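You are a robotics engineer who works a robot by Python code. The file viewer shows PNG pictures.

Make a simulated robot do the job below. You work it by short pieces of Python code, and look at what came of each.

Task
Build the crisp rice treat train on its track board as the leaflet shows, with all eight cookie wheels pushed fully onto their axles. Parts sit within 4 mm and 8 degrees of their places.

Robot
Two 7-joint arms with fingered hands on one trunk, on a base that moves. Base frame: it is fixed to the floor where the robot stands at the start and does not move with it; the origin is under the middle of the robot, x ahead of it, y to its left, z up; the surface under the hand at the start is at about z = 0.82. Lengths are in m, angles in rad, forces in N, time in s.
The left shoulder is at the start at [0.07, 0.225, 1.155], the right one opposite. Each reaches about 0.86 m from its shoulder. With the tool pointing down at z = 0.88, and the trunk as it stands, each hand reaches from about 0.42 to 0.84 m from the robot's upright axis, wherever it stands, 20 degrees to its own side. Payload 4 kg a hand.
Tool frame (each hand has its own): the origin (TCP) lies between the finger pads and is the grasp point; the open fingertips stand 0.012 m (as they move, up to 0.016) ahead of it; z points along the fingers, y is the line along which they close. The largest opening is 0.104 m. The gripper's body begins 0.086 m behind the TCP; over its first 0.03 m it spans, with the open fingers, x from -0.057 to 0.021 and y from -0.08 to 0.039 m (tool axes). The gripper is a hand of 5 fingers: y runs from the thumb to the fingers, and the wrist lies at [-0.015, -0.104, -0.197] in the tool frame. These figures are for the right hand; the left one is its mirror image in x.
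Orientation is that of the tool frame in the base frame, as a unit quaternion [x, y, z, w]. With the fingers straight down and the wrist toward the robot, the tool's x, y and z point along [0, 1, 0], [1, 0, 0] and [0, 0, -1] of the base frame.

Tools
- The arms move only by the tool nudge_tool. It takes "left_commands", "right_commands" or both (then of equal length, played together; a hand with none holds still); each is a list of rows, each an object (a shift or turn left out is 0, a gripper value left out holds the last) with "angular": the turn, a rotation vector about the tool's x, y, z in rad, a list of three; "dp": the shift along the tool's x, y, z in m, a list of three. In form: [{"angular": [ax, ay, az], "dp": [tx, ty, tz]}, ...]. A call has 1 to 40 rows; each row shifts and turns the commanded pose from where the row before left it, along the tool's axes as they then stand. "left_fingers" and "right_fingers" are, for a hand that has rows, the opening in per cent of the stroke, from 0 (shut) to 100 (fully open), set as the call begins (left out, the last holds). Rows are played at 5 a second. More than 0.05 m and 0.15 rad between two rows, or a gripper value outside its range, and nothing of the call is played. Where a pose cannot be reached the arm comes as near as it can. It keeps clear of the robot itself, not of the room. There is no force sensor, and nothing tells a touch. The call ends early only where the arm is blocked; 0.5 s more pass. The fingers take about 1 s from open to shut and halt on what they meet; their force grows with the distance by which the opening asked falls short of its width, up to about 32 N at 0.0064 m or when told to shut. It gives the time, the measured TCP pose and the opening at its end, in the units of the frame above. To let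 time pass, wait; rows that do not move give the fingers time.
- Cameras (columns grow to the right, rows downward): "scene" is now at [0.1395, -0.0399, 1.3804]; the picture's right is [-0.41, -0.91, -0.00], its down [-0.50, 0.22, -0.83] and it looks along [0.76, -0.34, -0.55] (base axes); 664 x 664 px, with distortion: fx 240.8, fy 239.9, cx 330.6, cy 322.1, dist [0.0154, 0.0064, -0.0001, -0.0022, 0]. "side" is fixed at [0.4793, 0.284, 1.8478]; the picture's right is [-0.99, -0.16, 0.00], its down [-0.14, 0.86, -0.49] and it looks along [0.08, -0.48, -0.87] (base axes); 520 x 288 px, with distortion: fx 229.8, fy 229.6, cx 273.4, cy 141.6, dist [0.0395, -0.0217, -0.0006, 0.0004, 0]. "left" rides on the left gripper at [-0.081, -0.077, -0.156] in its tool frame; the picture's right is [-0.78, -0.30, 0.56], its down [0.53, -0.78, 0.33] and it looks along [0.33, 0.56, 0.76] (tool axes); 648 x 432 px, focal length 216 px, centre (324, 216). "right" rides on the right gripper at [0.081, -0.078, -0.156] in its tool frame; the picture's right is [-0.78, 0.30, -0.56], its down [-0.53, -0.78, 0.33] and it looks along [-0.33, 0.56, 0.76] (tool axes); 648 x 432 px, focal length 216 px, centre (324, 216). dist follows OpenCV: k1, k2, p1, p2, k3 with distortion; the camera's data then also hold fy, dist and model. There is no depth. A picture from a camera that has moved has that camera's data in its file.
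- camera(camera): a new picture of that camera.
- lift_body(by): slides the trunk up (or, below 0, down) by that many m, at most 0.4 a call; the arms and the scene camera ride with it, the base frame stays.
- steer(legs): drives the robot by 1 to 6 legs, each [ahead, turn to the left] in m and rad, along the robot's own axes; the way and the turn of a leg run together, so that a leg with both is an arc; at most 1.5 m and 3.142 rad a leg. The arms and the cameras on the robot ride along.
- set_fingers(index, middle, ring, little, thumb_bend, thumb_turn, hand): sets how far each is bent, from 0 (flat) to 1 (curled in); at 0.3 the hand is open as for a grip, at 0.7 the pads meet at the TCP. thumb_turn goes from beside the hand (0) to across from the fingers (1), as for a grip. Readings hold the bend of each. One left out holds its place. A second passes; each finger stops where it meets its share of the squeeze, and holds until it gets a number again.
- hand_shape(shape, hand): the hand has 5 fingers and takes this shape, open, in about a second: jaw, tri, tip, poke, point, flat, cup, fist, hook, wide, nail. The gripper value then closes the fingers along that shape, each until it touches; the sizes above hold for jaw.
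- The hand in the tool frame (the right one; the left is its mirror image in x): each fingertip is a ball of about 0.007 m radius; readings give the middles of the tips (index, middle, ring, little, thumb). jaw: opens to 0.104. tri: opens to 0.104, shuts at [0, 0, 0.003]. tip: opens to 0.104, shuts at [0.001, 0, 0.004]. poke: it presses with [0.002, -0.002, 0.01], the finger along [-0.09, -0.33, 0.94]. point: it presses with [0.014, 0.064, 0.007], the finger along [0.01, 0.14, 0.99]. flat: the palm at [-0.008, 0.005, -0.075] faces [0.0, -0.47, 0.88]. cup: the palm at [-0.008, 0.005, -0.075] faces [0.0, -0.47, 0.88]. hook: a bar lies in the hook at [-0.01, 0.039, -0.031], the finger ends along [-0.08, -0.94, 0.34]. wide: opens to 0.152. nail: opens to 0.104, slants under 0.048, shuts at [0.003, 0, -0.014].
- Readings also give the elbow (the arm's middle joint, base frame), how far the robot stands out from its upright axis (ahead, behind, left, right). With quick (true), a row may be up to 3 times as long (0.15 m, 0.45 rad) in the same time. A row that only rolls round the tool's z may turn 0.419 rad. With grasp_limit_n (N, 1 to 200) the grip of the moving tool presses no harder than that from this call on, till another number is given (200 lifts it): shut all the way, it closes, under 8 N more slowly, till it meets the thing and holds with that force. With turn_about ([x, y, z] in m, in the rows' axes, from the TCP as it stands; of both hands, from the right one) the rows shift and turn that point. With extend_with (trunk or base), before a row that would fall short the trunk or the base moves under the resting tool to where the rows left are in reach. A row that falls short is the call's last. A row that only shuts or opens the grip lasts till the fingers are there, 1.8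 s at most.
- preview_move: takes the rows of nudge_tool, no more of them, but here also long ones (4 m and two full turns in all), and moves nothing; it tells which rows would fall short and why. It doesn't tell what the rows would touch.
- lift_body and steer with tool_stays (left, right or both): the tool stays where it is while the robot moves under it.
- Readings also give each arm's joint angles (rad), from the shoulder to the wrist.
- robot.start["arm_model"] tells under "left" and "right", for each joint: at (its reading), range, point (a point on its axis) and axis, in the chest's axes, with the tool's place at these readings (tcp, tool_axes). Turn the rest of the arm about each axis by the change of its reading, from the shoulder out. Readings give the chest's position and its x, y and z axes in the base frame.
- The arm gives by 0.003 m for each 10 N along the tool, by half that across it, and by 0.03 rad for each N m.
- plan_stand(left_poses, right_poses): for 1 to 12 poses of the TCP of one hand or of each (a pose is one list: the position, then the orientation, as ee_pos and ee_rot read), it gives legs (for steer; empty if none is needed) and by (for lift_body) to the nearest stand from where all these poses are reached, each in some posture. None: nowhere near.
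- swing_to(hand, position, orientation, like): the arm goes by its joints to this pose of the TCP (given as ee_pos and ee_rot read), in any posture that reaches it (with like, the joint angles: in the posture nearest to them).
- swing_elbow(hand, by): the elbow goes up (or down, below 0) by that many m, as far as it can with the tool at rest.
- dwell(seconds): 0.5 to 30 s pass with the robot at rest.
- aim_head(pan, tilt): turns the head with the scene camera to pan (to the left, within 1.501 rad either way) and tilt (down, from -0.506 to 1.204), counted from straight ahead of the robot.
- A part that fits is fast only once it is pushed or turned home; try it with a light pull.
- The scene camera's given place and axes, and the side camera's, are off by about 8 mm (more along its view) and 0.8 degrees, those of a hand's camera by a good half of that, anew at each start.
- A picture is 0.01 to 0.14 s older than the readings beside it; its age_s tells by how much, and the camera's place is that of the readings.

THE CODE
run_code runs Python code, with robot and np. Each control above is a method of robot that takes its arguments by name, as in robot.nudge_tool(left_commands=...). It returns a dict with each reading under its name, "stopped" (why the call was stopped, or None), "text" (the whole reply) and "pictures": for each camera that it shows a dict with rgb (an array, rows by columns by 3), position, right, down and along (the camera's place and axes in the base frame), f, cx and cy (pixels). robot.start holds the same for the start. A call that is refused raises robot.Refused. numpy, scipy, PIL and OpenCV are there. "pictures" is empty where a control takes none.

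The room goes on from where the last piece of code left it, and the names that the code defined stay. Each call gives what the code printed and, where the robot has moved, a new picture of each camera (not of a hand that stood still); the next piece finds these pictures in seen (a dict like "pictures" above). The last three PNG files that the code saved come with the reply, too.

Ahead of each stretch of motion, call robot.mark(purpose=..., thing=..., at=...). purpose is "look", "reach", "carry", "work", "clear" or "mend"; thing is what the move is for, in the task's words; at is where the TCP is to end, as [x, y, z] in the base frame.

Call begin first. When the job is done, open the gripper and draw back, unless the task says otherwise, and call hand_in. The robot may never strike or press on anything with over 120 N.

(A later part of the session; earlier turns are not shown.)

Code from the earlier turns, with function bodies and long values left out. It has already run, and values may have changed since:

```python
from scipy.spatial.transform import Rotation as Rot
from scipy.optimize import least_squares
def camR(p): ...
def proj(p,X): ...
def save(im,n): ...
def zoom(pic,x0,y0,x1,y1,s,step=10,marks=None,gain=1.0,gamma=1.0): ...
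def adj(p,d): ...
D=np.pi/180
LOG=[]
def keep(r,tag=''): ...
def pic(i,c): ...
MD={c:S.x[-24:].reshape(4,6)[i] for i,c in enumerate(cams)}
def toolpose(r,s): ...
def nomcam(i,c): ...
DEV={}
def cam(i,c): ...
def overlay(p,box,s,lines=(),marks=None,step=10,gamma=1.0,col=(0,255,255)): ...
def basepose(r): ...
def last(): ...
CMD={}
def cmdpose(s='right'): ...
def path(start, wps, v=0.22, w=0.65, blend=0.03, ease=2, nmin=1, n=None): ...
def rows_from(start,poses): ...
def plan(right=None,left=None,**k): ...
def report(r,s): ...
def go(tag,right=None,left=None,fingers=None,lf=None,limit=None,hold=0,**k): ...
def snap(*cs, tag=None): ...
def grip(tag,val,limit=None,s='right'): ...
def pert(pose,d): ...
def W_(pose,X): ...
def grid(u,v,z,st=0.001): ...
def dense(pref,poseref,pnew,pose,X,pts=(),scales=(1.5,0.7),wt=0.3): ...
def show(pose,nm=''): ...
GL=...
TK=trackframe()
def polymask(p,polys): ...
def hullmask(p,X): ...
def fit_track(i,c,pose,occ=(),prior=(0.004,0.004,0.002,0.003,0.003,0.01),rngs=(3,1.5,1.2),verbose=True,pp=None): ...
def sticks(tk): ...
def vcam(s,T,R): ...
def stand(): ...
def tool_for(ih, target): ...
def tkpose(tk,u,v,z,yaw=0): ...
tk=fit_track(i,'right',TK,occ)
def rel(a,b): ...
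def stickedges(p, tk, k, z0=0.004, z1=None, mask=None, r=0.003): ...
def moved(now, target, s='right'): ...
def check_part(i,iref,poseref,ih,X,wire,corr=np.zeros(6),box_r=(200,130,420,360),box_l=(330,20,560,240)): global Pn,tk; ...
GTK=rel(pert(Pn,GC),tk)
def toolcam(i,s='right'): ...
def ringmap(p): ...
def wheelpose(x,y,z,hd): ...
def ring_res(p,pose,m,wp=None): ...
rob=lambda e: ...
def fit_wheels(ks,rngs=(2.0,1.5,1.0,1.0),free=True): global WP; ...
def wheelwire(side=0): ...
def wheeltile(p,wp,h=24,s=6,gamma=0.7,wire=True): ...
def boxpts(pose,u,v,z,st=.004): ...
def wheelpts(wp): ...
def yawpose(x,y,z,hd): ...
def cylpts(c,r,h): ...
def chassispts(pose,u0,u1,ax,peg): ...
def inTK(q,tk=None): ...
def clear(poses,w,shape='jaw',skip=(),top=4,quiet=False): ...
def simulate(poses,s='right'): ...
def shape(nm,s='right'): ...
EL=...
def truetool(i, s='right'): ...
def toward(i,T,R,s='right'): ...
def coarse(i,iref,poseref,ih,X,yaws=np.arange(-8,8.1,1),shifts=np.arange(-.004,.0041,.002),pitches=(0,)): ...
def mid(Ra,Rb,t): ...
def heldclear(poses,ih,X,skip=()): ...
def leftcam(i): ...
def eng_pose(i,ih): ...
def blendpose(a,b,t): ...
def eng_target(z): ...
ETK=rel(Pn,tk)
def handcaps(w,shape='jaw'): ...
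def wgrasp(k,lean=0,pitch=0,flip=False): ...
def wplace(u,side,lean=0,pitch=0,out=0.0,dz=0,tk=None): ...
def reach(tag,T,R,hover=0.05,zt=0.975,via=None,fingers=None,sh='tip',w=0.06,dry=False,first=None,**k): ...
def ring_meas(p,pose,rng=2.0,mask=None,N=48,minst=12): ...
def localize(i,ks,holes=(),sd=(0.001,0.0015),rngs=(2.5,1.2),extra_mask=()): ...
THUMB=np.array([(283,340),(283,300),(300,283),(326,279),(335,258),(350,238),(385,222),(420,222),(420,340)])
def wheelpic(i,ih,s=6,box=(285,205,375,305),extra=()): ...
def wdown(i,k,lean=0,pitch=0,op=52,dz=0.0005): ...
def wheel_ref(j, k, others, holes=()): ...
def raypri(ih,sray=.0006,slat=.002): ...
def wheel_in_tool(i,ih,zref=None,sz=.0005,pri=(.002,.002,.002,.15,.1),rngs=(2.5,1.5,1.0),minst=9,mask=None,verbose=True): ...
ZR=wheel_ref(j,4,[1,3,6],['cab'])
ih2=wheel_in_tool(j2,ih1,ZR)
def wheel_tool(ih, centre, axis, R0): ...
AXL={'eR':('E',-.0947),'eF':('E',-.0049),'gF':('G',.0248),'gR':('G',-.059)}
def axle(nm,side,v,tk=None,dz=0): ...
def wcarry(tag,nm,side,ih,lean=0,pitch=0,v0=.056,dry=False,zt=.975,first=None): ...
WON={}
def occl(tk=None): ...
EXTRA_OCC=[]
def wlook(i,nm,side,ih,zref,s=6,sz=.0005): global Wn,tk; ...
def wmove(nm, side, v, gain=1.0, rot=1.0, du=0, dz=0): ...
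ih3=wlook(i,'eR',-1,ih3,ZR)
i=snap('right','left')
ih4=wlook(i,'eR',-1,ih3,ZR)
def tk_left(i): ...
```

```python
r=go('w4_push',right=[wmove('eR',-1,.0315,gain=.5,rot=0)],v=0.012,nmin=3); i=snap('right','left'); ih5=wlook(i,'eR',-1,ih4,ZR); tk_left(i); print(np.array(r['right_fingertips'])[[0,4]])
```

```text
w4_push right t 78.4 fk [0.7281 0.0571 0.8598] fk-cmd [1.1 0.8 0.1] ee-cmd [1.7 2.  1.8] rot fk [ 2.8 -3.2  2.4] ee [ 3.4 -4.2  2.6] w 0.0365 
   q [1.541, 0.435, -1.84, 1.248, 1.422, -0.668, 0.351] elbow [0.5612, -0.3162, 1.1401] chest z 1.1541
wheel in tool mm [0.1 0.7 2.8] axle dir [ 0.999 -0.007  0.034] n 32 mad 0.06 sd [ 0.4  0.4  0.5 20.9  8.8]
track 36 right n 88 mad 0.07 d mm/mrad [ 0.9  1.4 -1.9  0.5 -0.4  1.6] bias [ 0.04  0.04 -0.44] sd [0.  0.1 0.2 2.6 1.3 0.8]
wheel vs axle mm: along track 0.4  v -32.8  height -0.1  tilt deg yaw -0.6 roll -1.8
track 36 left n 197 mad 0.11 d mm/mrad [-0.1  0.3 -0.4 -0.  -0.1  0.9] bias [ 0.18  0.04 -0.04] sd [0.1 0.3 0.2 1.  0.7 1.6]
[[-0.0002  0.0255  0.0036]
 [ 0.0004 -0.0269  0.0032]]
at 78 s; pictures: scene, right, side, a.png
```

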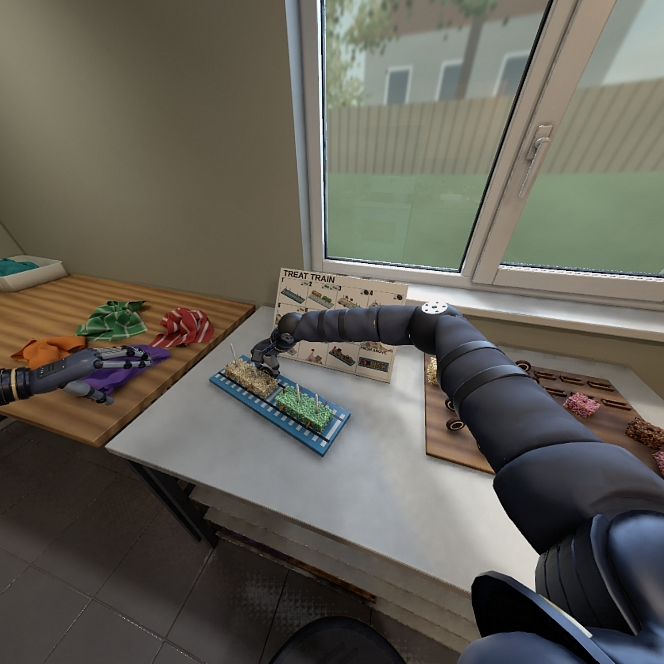

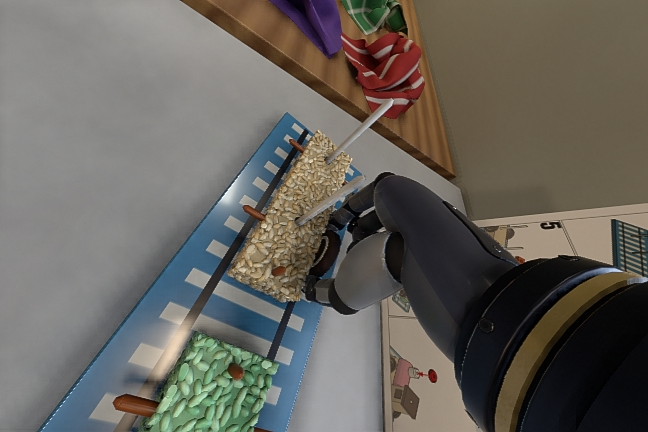

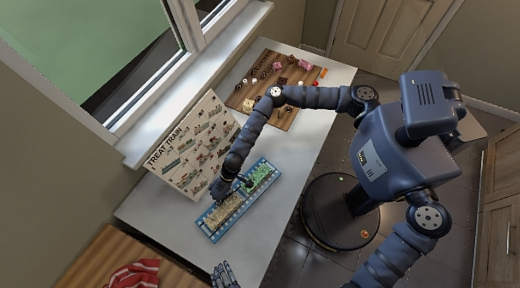

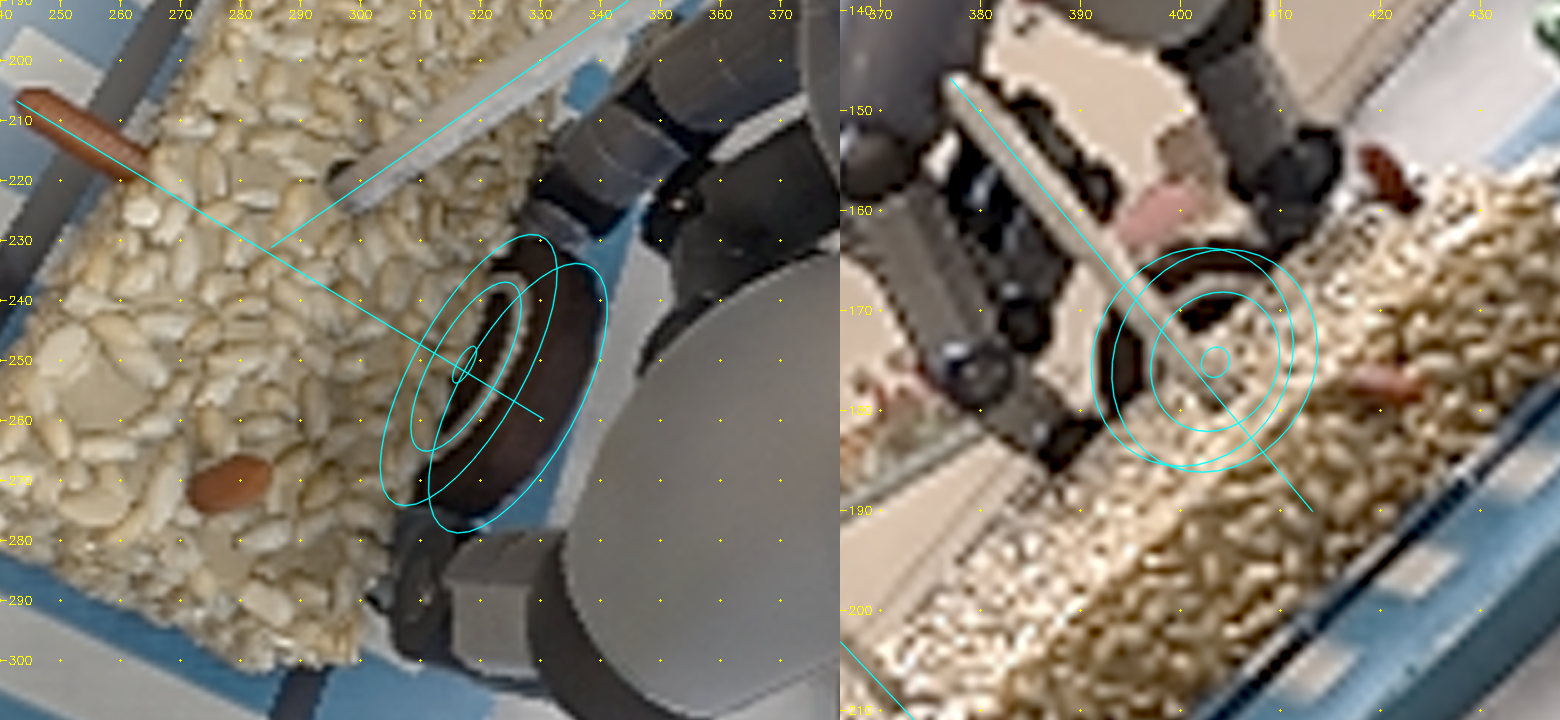

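```python
def tipsat(i,nm,side,v,dz,lean,pitch=0):
    # commanded pose with the pinch centre at offset v from the chassis' middle, on the axle line
    R=wplace(0,side,lean,pitch,tk=tk)[1]; c,ax=axle(nm,side,v,tk,dz); return moved(toolpose(LOG[i],'right'),(c-R@np.array([0,0,.004]),R))
c,Rc=cmdpose()
pl=[(c,Rc)]*2+path((c,Rc),[tipsat(i,'eR',-1,.0485,-.003,-10)],v=0.03,w=0.3,nmin=3)
def play(tag,poses,fingers=None,limit=None):
    a={'right_commands':rows_from(cmdpose(),poses)}
    if fingers is not None: a['right_fingers']=fingers
    if limit: a['grasp_limit_n']=limit
    b,Rb=basepose(last()); r=keep(robot.nudge_tool(**a),tag); CMD['right']=(Rb.T@(poses[-1][0]-b),Rb.T@poses[-1][1]); r['seen']={}; r['cmd']={s:cmdpose(s) for s in CMD}; report(r,'right'); return r
r=play('w4_letgo',pl,fingers=52); i=snap('right','left')
def wheel_on(i,nm,side,guess=None,s=6,pri=(.001,.004,.001,.08,.08),mask=None,cams_=('right',),box=(240,190,380,310),show_=True):
    # wheel on its axle, fitted in the chassis frame from the ring
    global tk
    p=cam(i,'right'); tk=fit_track(i,'right',TK,occl(),verbose=False); ch=ETK if AXL[nm][0]=='E' else GTK
    g=(np.array([AXL[nm][1],side*(guess or .031),-.0057]),np.eye(3)); V=[]
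    for c_ in cams_:
        pc,t_=(p,tk) if c_=='right' else (leftcam(i),TK); F=inTK(ch,t_)
        polys=[THUMB] if c_=='right' and mask is None else list(mask or [])
        if (F[1].T@(pc['position']-F[0]))[1]*side<0.025: polys.append(hullmask(pc,W_(F,np.vstack(box_of(nm)))))
        V.append((pc,F,polymask(pc,polys)))
    d=np.zeros(5); P_=lambda d,F:(lambda q:(W_(F,q[0])[0],F[1]@q[1]))(pert(g,np.r_[d[:3],d[3],0,d[4]]))
    for rng in(3,2,1):
        Ms=[ring_meas(pc,P_(d,F),rng if pc is p else min(rng,1.5),m,N=64,minst=8) for pc,F,m in V]
        sol=least_squares(lambda d:np.r_[np.concatenate([0.6*rob(ring_res(pc,P_(d,F),m)/0.2) for (pc,F,_),m in zip(V,Ms)]),d/np.array(pri)],d,x_scale=[.001]*3+[.02]*2); d=sol.x
    sd=np.sqrt(np.diag(np.linalg.inv(sol.jac.T@sol.jac)))
    print('ON',nm,side,'du %.1f v %.1f dz %.1f roll %.1f yaw %.1f'%(d[0]*1e3,(g[0][1]+d[1])*1e3,d[2]*1e3-.5,d[3]/D,d[4]/D),'n',[len(m[0]) for m in Ms],'sd',np.round(sd*1e3,1),'track d',np.round((tk[0]-TK[0])*1e3,1))
    q=pert(g,np.r_[d[:3],d[3],0,d[4]]); WON[(nm,side)]=(W_(ch,q[0])[0],ch[1]@q[1]); Ww=P_(d,V[0][1])
    if show_:
        wire=[W_(Ww,l) for l in wheelwire(np.sign((p['position']-Ww[0])@Ww[1][:,1]))]+[W_(V[0][1],box_of(nm)[1])]
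        a=overlay(p,box,s,wire,gamma=0.7); b=zoom(p,*box,s,gamma=0.7); save(np.hstack([a,b]),'a.png')
    return q
def box_of(nm): return EL[:6] if AXL[nm][0]=='E' else GL[:6]
q=wheel_on(i,'eR',-1,.032)
```

```text
w4_letgo right t 81.1 fk [0.741  0.0494 0.8601] fk-cmd [0.4 1.6 2.1] ee-cmd [0.6 0.2 3. ] rot fk [ 3.7 -2.4  1.8] ee [ 2.1 -0.1  2. ] w 0.04 
   q [1.452, 0.457, -1.696, 1.103, 1.698, -0.709, 0.059] elbow [0.563, -0.3246, 1.1162] chest z 1.1541
ON eR -1 du 0.0 v -31.4 dz -0.5 roll 0.1 yaw 0.2 n [1] sd [ 1.   1.1  1.  79.4 78. ] track d [-1.3  2.7 -0.6]
at 81 s; pictures: scene, right, side, a.png
```

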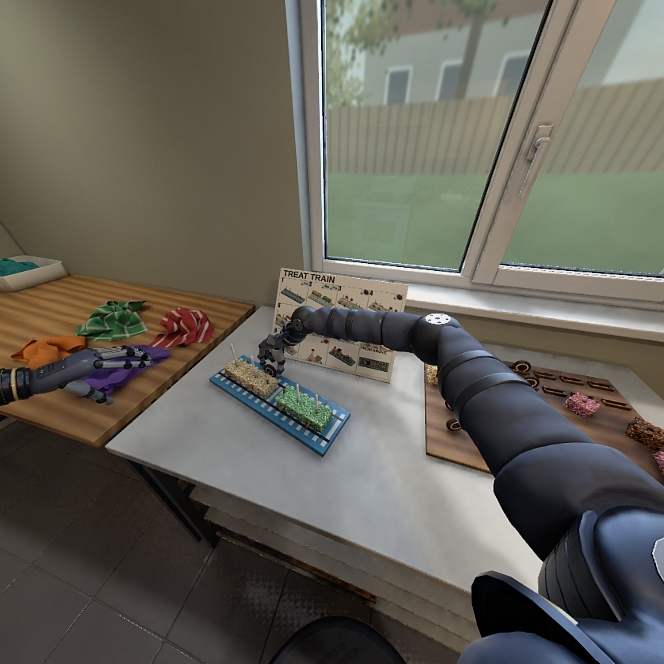

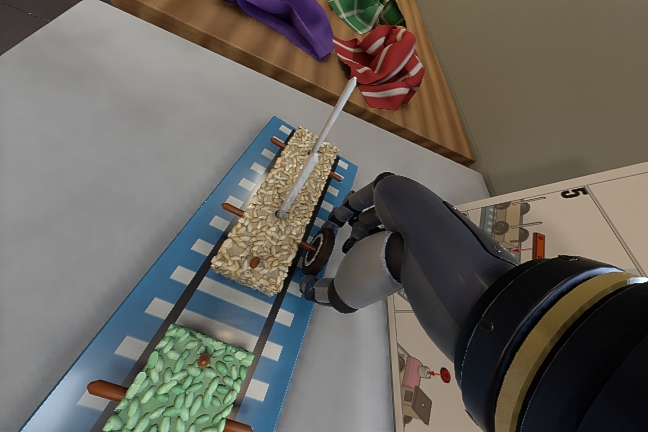

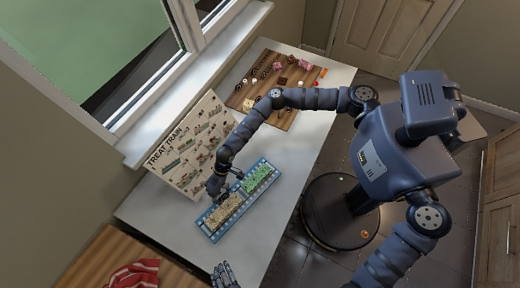

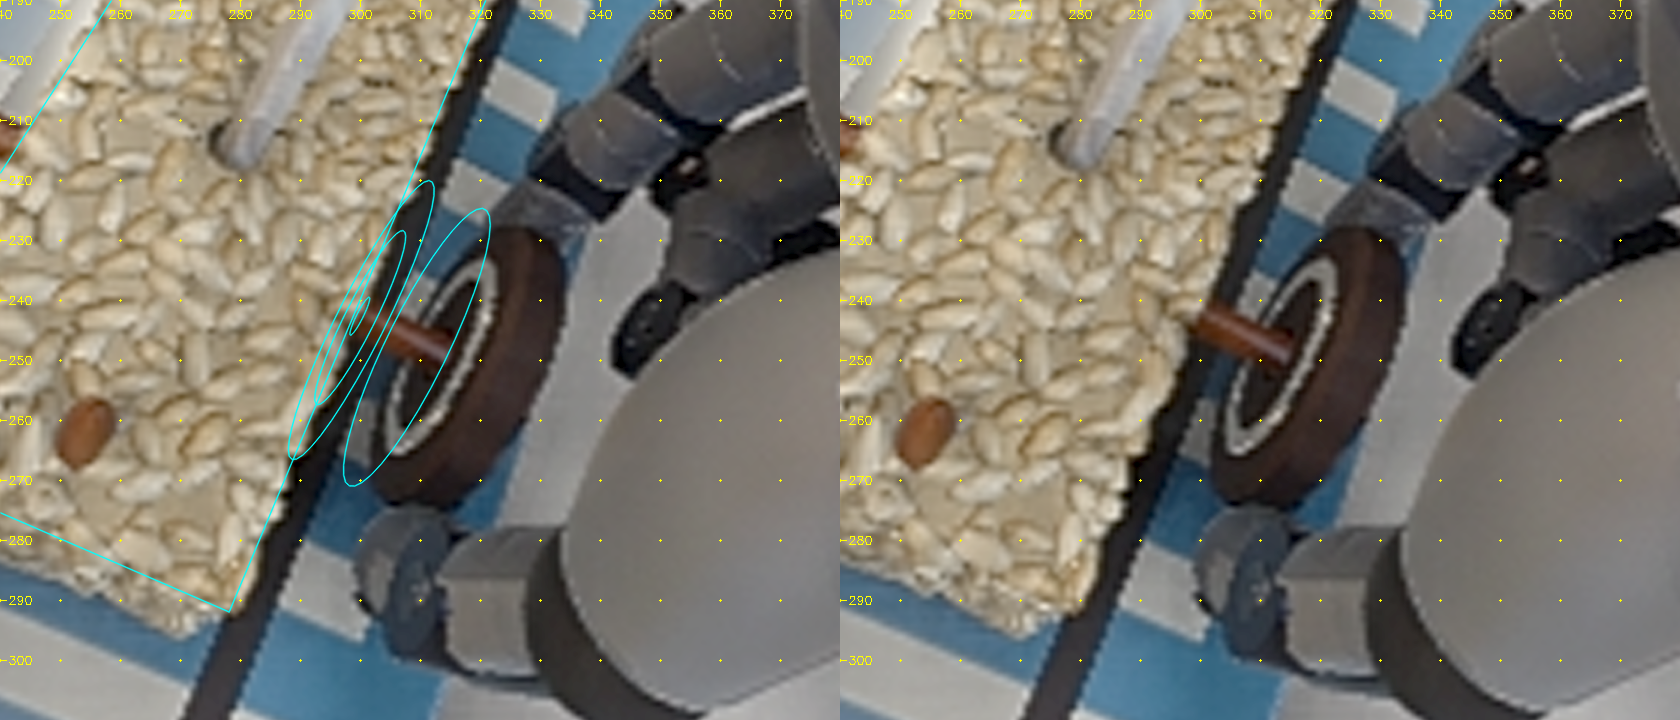

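```python
print(r['text']); print(rows_from((c,Rc),pl))
save(np.hstack([zoom(pic(i,'right'),285,205,375,305,7,gamma=.6),zoom(robot.camera(camera='right')['pictures']['right'],285,205,375,305,7,gamma=.6)]),'a.png')
```

```text
clock: 81.1
left_ee_pos: [0.6158, 0.3389, 0.9532]
left_ee_rot: [0.9, 0.315, 0.144, 0.266]
left_width: 0.1039
left_shape: jaw
left_bend: [0.3, 0.3, 0.3, 0.3, 0.3, 0.97]
left_fingertips: [[-0.0059, 0.0578, 0.0028], [0.0109, 0.0585, 0.0036], [0.0267, 0.0605, 0.0005], [0.0432, 0.0569, -0.019], [-0.0007, -0.0594, 0.0019]]
left_joint angles: [1.044, 0.511, -0.426, 0.766, 1.852, -1.422, -1.447]
left_elbow: [0.2296, 0.3306, 1.023]
right_ee_pos: [0.7412, 0.048, 0.861]
right_ee_rot: [0.285, 0.955, 0.024, -0.085]
right_width: 0.04
right_shape: tip
right_bend: [0.52, 0.94, 0.96, 0.98, 0.56, 1.0]
right_fingertips: [[-0.0002, 0.0292, 0.0037], [-0.0089, -0.0046, -0.0492], [-0.0255, -0.0061, -0.0568], [-0.0358, -0.0083, -0.0633], [-0.0008, -0.028, 0.0032]]
right_joint angles: [1.452, 0.457, -1.696, 1.103, 1.698, -0.709, 0.059]
right_elbow: [0.563, -0.3246, 1.1162]
right joints allow a turn about the tool's z of: [1.92, -0.698]
trunk travel left (down, up): [-0.651, 0.289]
robot x, y, heading: [0.0815, -0.1486, 0.418]
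stands out: [0.747, 0.27, 0.479, 0.425]
chest position: [0.0788, -0.1478, 1.1541]
chest axes: [[0.9157, 0.4018, -0.0002], [-0.4018, 0.9157, 0.0], [0.0002, 0.0, 1.0]]
head pan, tilt: [-0.419, 0.583]
[{'dp': [0.0, 0.0, 0.0], 'angular': [0.0, 0.0, 0.0]}, {'dp': [0.0, 0.0, 0.0], 'angular': [0.0, 0.0, 0.0]}, {'dp': [-0.0018016019639142782, 3.605030633883867e-05, 0.00017846876670283378], 'angular': [0.000436628789511423, 0.01893973255673266, 0.0006476554066014772]}, {'dp': [-0.0036092697870536076, 7.45772162735753e-05, 0.0002886023036910074], 'angular': [0.0008732575790228659, 0.03787946511346529, 0.001295310813201746]}, {'dp': [-0.0054262637858428255, 0.00011917573091108315, 0.00022746807800386217], 'angular': [0.0013098863685342787, 0.05681919767019794, 0.0019429662198031123]}, {'dp': [-0.0036201188065400616, 8.654749584060948e-05, -5.413690163614754e-05], 'angular': [0.0008732575790228278, 0.0378794651134653, 0.0012953108132025839]}, {'dp': [-0.0018076776224320772, 4.5563493516741136e-05, -9.563442409620299e-05], 'angular': [0.00043662878951144455, 0.018939732556732643, 0.0006476554066007177]}]
at 81 s; pictures: a.png
```

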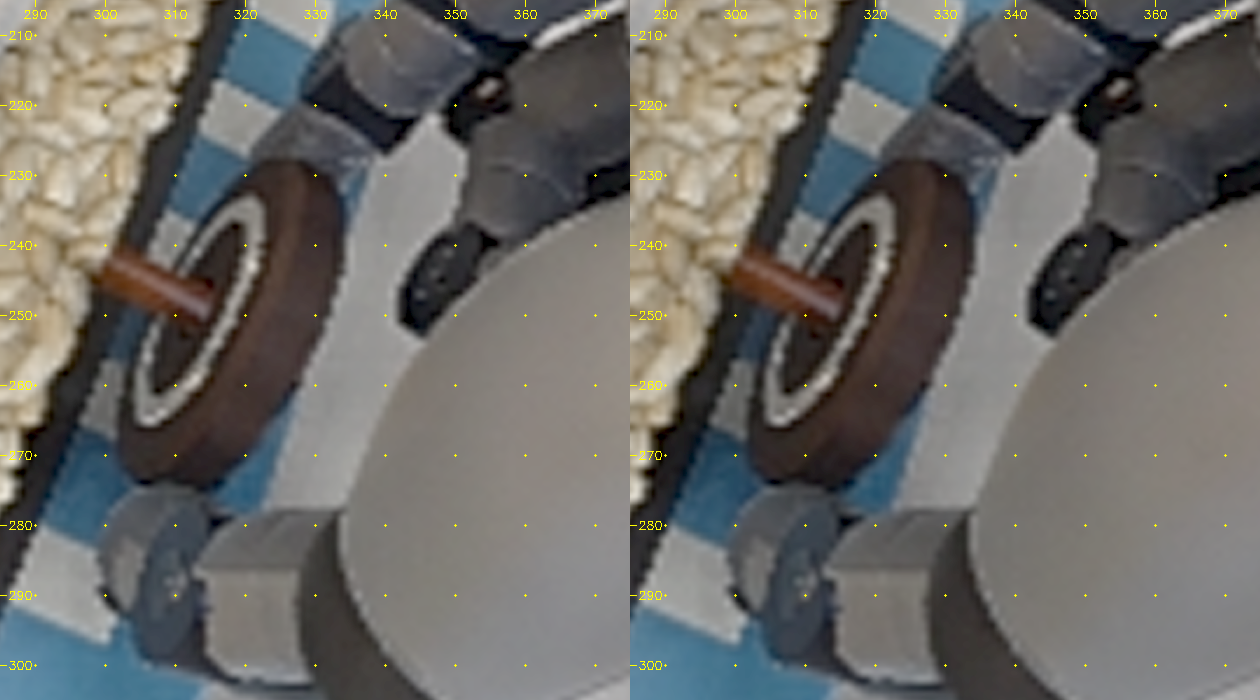

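```python
robot.mark(purpose='mend',thing='cookie wheel (engine, rear, far side)',at=[0.728,0.057,0.860])
WON.clear()
g=(np.array([.002,.0005,.004]),Rot.from_rotvec([0,-10*D,0]).as_matrix()@ih4[1]); g=wheel_in_tool(i,g,pri=(.004,.002,.004,.2,.1),rngs=(4,2.5,1.5,1))
r=grip('w4_reclose',0,limit=14); i=snap('right','left')
ih6=wlook(i,'eR',-1,g,None)
```

```text
wheel in tool mm [3.6 1.3 4.7] axle dir [ 0.993 -0.029  0.111] n 56 mad 0.09 sd [0.6 0.3 1.3 6.7 6.4]
w4_reclose right t 81.8 fk [0.7404 0.0492 0.8593] fk-cmd [-0.2  1.4  1.3] ee-cmd [0.5 0.1 2.8] rot fk [ 1.3 -2.5  2.8] ee [ 1.5 -2.   2.1] w 0.0405 
   q [1.452, 0.457, -1.698, 1.105, 1.696, -0.709, 0.061] elbow [0.563, -0.3246, 1.1162] chest z 1.1541
   tips [[-0.0002, 0.028, 0.0037], [-0.0087, -0.0044, -0.0516], [-0.025, -0.0075, -0.0602], [-0.0362, -0.0081, -0.0661], [0.0005, -0.0271, 0.0032]] [0.54, 0.96, 0.98, 0.99, 0.56, 1.0]
wheel in tool mm [2.9 1.9 5.1] axle dir [ 0.991 -0.021  0.136] n 55 mad 0.08 sd [0.5 0.4 1.1 6.5 6.3]
track 38 right n 87 mad 0.06 d mm/mrad [ 1.   2.7 -1.2  0.5 -0.7  2.5] bias [ 0.05  0.03 -0.4 ] sd [0.  0.1 0.2 2.5 1.3 0.7]
wheel vs axle mm: along track 1.5  v -45.2  height -3.0  tilt deg yaw -1.0 roll 2.1
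at 82 s; pictures: scene, side, a.png
```

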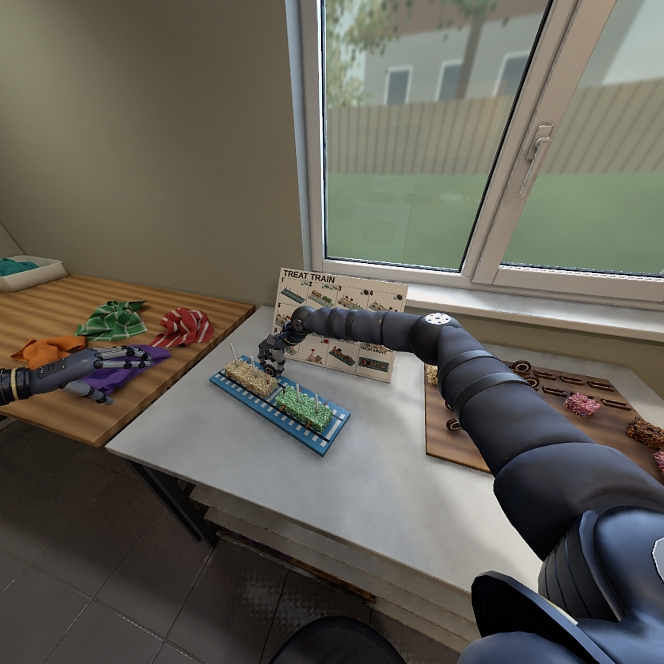

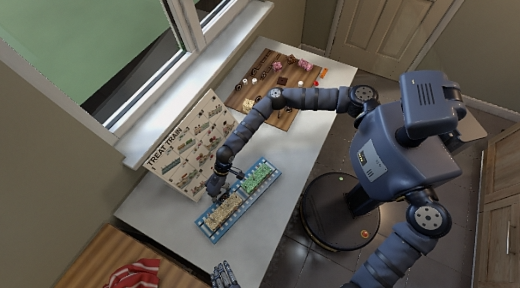

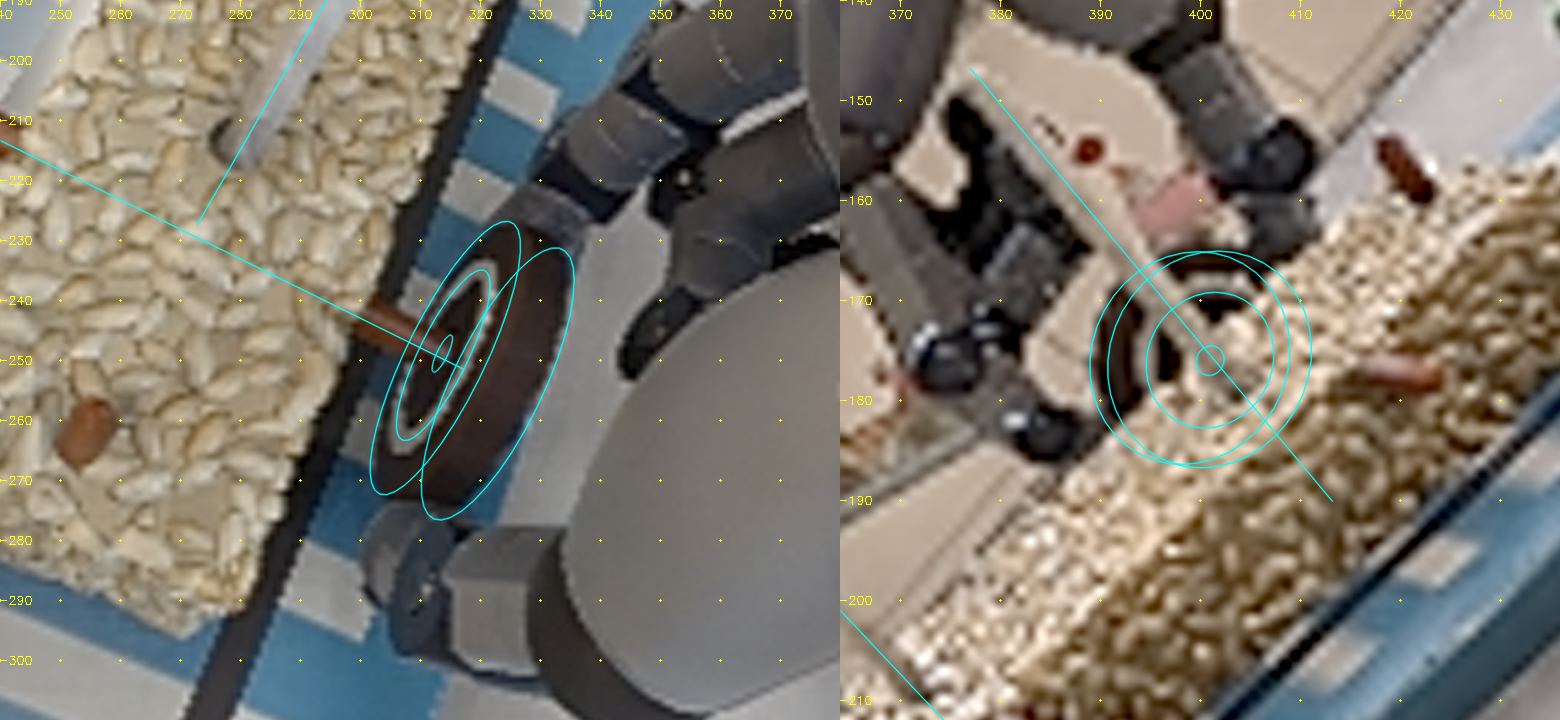

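```python
r=go('w4_on2',right=[wmove('eR',-1,.045,gain=.8,rot=.5),wmove('eR',-1,.038,gain=.8,rot=.5)],v=0.01,blend=0.001); i=snap('right','left'); ih7=wlook(i,'eR',-1,ih6,ih6,sz=.001); print(np.array(r['right_fingertips'])[[0,4]],r['right_bend'])
```

```text
w4_on2 right t 83.5 fk [0.7357 0.0497 0.8632] fk-cmd [0.8 0.4 2.7] ee-cmd [-0.4  0.2  2.6] rot fk [ 1.9 -2.5  0.6] ee [0.5 0.4 1. ] w 0.0378 
   q [1.478, 0.459, -1.751, 1.148, 1.66, -0.677, 0.138] elbow [0.5612, -0.3223, 1.126] chest z 1.1597
wheel in tool mm [3.3 2.  5.2] axle dir [ 0.99  -0.025  0.14 ] n 59 mad 0.07 sd [0.4 0.2 0.7 5.5 5.6]
track 39 right n 81 mad 0.06 d mm/mrad [ 0.3 -0.2  0.6  0.6 -0.7  0.6] bias [ 0.04 -0.01 -0.39] sd [0.  0.1 0.2 2.5 1.4 0.8]
wheel vs axle mm: along track 0.4  v -37.6  height -1.0  tilt deg yaw -0.8 roll 0.8
[[-0.0002  0.028   0.0037]
 [-0.0004 -0.0262  0.0028]] [0.53, 1.0, 1.0, 1.0, 0.56, 1.0]
at 83 s; pictures: scene, right, side, a.png
```

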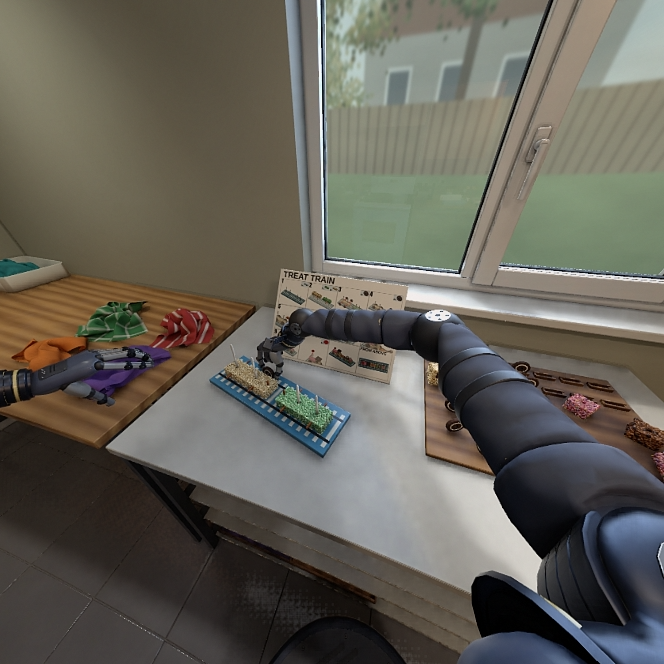

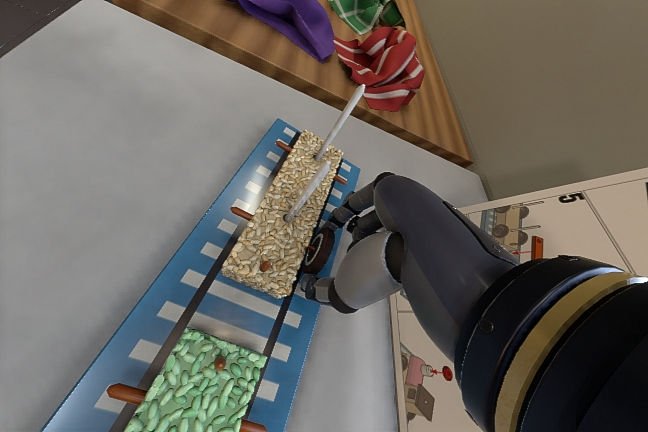

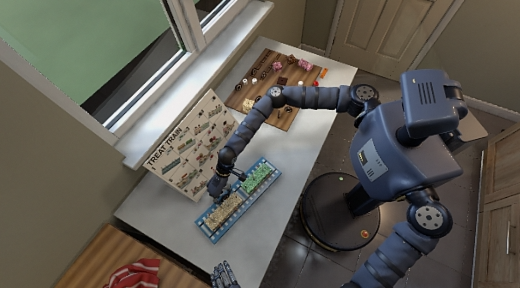

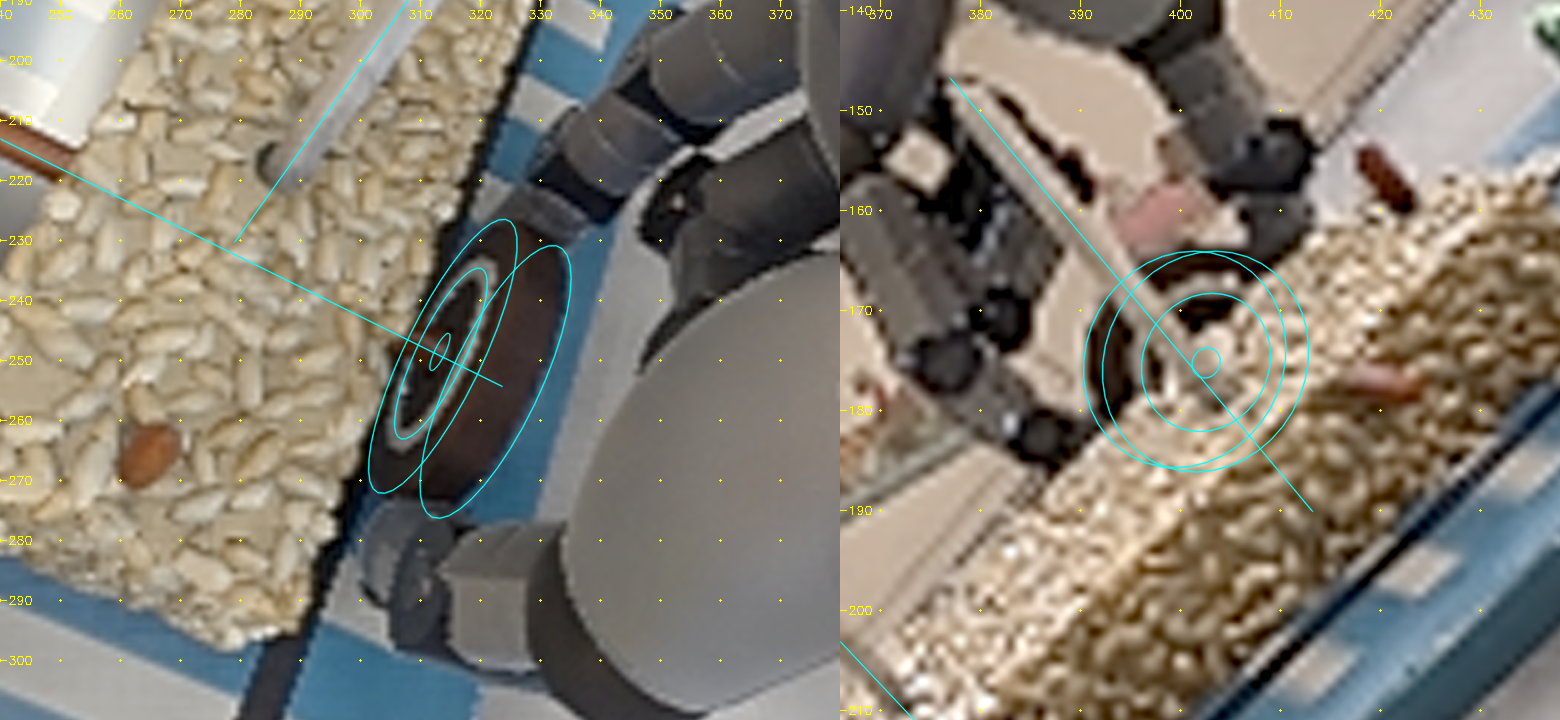

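```python
robot.mark(purpose='work',thing='cookie wheel (engine, rear, far side)',at=[0.728,0.055,0.862])
iOn=i
r=go('w4_home',right=[wmove('eR',-1,.0275,gain=.3,rot=0)],v=0.012,nmin=3); i=snap('right','left'); ih8=wlook(i,'eR',-1,ih7,ih7,sz=.0003); tk_left(i); print(np.array(r['right_fingertips'])[[0,4]],r['right_bend'])
def chassis_now(i,iref,which='E'):
    # chassis pose in the track frame, by its grain, against an earlier picture from nearly the same place
    t0=fit_track(iref,'right',TK,occl(),verbose=False); t1=fit_track(i,'right',TK,occl(),verbose=False); ch=ETK if which=='E' else GTK
    X=grid((-.125,.02) if which=='E' else (-.085,.04),(-.02,.02),.0007,st=.0012); q=dense(cam(iref,'right'),inTK(ch,t0),cam(i,'right'),inTK(ch,t1),X); show(ch,'was'); show(rel(q,t1),'now'); return rel(q,t1)
chassis_now(i,iOn);
```

```text
w4_home right t 85.3 fk [0.728  0.0549 0.8628] fk-cmd [ 1.2 -0.2  2. ] ee-cmd [ 0.2 -0.5  1.6] rot fk [ 1.2 -1.6 -2.8] ee [ 1.6 -1.9 -3.4] w 0.0379 
   q [1.485, 0.457, -1.763, 1.178, 1.628, -0.67, 0.192] elbow [0.5624, -0.3207, 1.1308] chest z 1.1597
wheel in tool mm [1.8 2.3 5. ] axle dir [ 0.985 -0.002  0.172] n 27 mad 0.06 sd [ 0.3  0.3  0.3 19.4 10.1]
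track 40 right n 83 mad 0.06 d mm/mrad [ 0.7  0.8  0.4  0.7 -0.   0.2] bias [ 0.03  0.03 -0.42] sd [0.  0.1 0.2 2.5 1.5 0.8]
wheel vs axle mm: along track 0.4  v -30.9  height -1.2  tilt deg yaw 0.7 roll -1.0
track 40 left n 198 mad 0.10 d mm/mrad [-0.1  0.7 -0.2 -0.1  0.   0.8] bias [ 0.15  0.05 -0.03] sd [0.1 0.3 0.2 1.  0.7 1.6]
[[-0.0002  0.028   0.0037]
 [-0.001  -0.0261  0.0029]] [0.54, 1.0, 1.0, 1.0, 0.56, 1.0]
ncc 0.757 sd [ 0.7   0.23  0.66 19.98  9.98  3.29]
was [0.1497 0.001  0.0301] ypr [0.17 0.01 0.03]
now [0.1496 0.0004 0.03  ] ypr [-0.38  0.12  0.42]
at 85 s; pictures: scene, right, side, a.png
```

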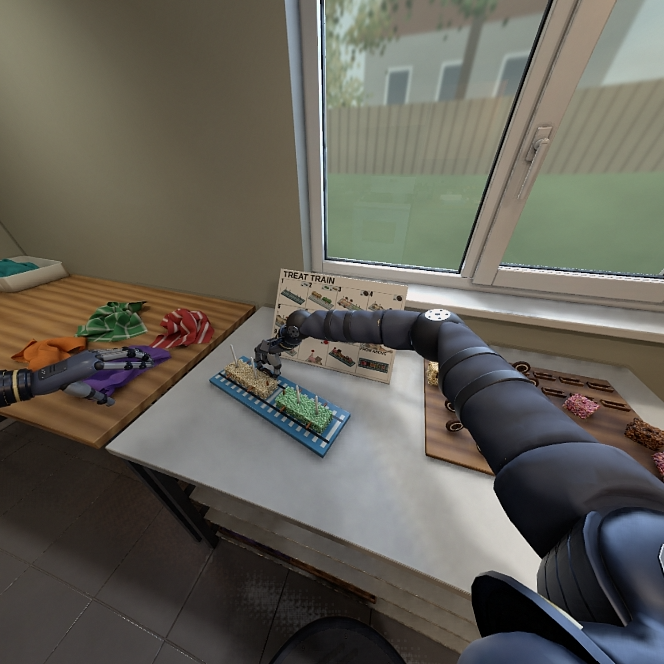

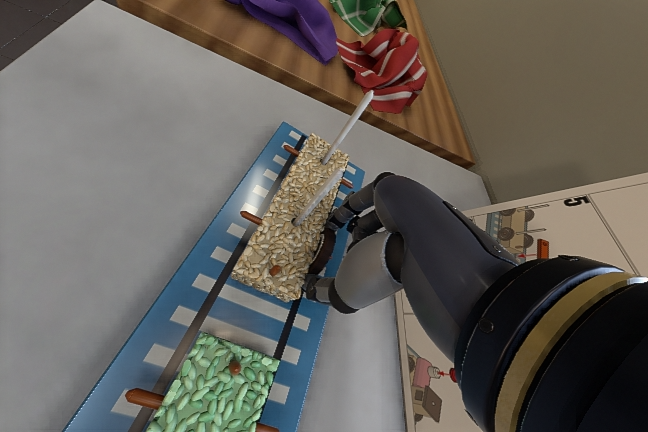

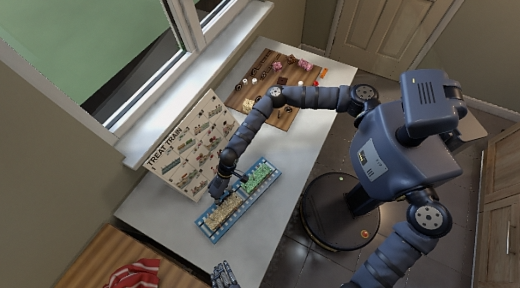

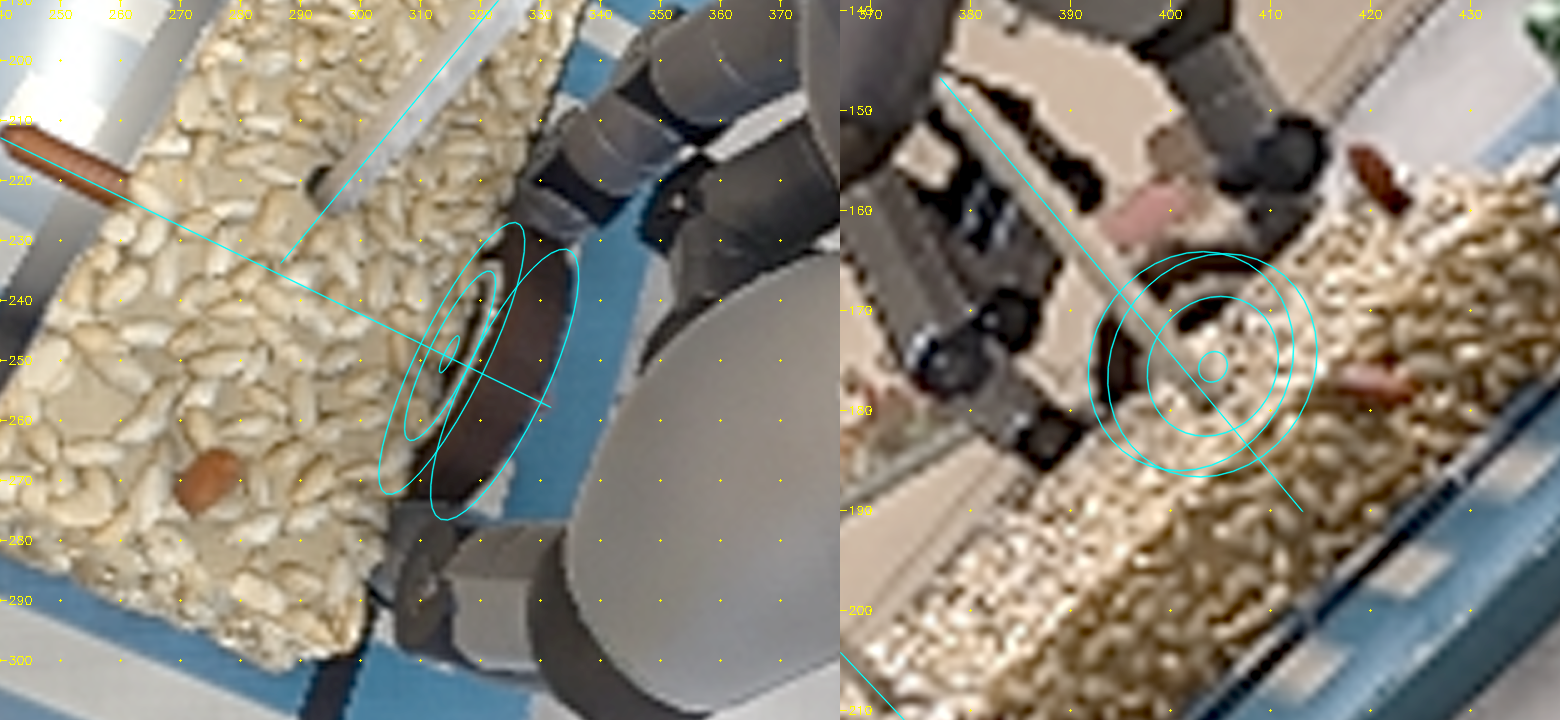

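```python
iHome=i; c,Rc=cmdpose(); vdir=TK[1][:,1]
r=go('w4_press',right=[(c+vdir*.002,Rc)],v=0.006,nmin=2); i=snap('right','left'); ih9=wlook(i,'eR',-1,ih8,ih7,sz=.0003); tk_left(i); print(np.array(r['right_fingertips'])[[0,4]],r['right_bend'])
chassis_now(i,iOn)
save(np.hstack([zoom(pic(j,'right'),295,215,345,305,9,gamma=.6) for j in(iOn,iHome,i)]),'b.png')
```

```text
w4_press right t 86.2 fk [0.728  0.0553 0.8628] fk-cmd [ 2.8 -0.9  1.9] ee-cmd [ 1.7 -1.2  1.6] rot fk [ 0.9 -2.4 -3.5] ee [-0.3 -1.3 -3.4] w 0.038 
   q [1.485, 0.456, -1.763, 1.178, 1.625, -0.67, 0.195] elbow [0.5637, -0.322, 1.1284] chest z 1.1597
wheel in tool mm [1.3 2.1 4.9] axle dir [ 0.98  -0.     0.199] n 27 mad 0.08 sd [ 0.3  0.2  0.3 11.6 11.6]
track 41 right n 82 mad 0.06 d mm/mrad [ 0.9  0.7  0.4  0.5 -0.9  1.1] bias [ 0.03  0.   -0.41] sd [0.  0.1 0.2 2.5 1.5 0.8]
wheel vs axle mm: along track 0.4  v -31.2  height -1.3  tilt deg yaw 0.9 roll -2.6
track 41 left n 199 mad 0.11 d mm/mrad [-0.   0.7 -0.2 -0.   0.1  0.6] bias [ 0.15  0.05 -0.04] sd [0.1 0.3 0.2 1.  0.7 1.6]
[[-0.0002  0.0271  0.0044]
 [-0.001  -0.0261  0.0029]] [0.54, 1.0, 1.0, 1.0, 0.56, 1.0]
ncc 0.751 sd [ 0.74  0.24  0.69 19.91 10.56  3.34]
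was [0.1497 0.001  0.0301] ypr [0.17 0.01 0.03]
now [0.1496 0.0006 0.0302] ypr [-0.32  0.15  0.41]
at 86 s; pictures: scene, side, a.png, b.png
```

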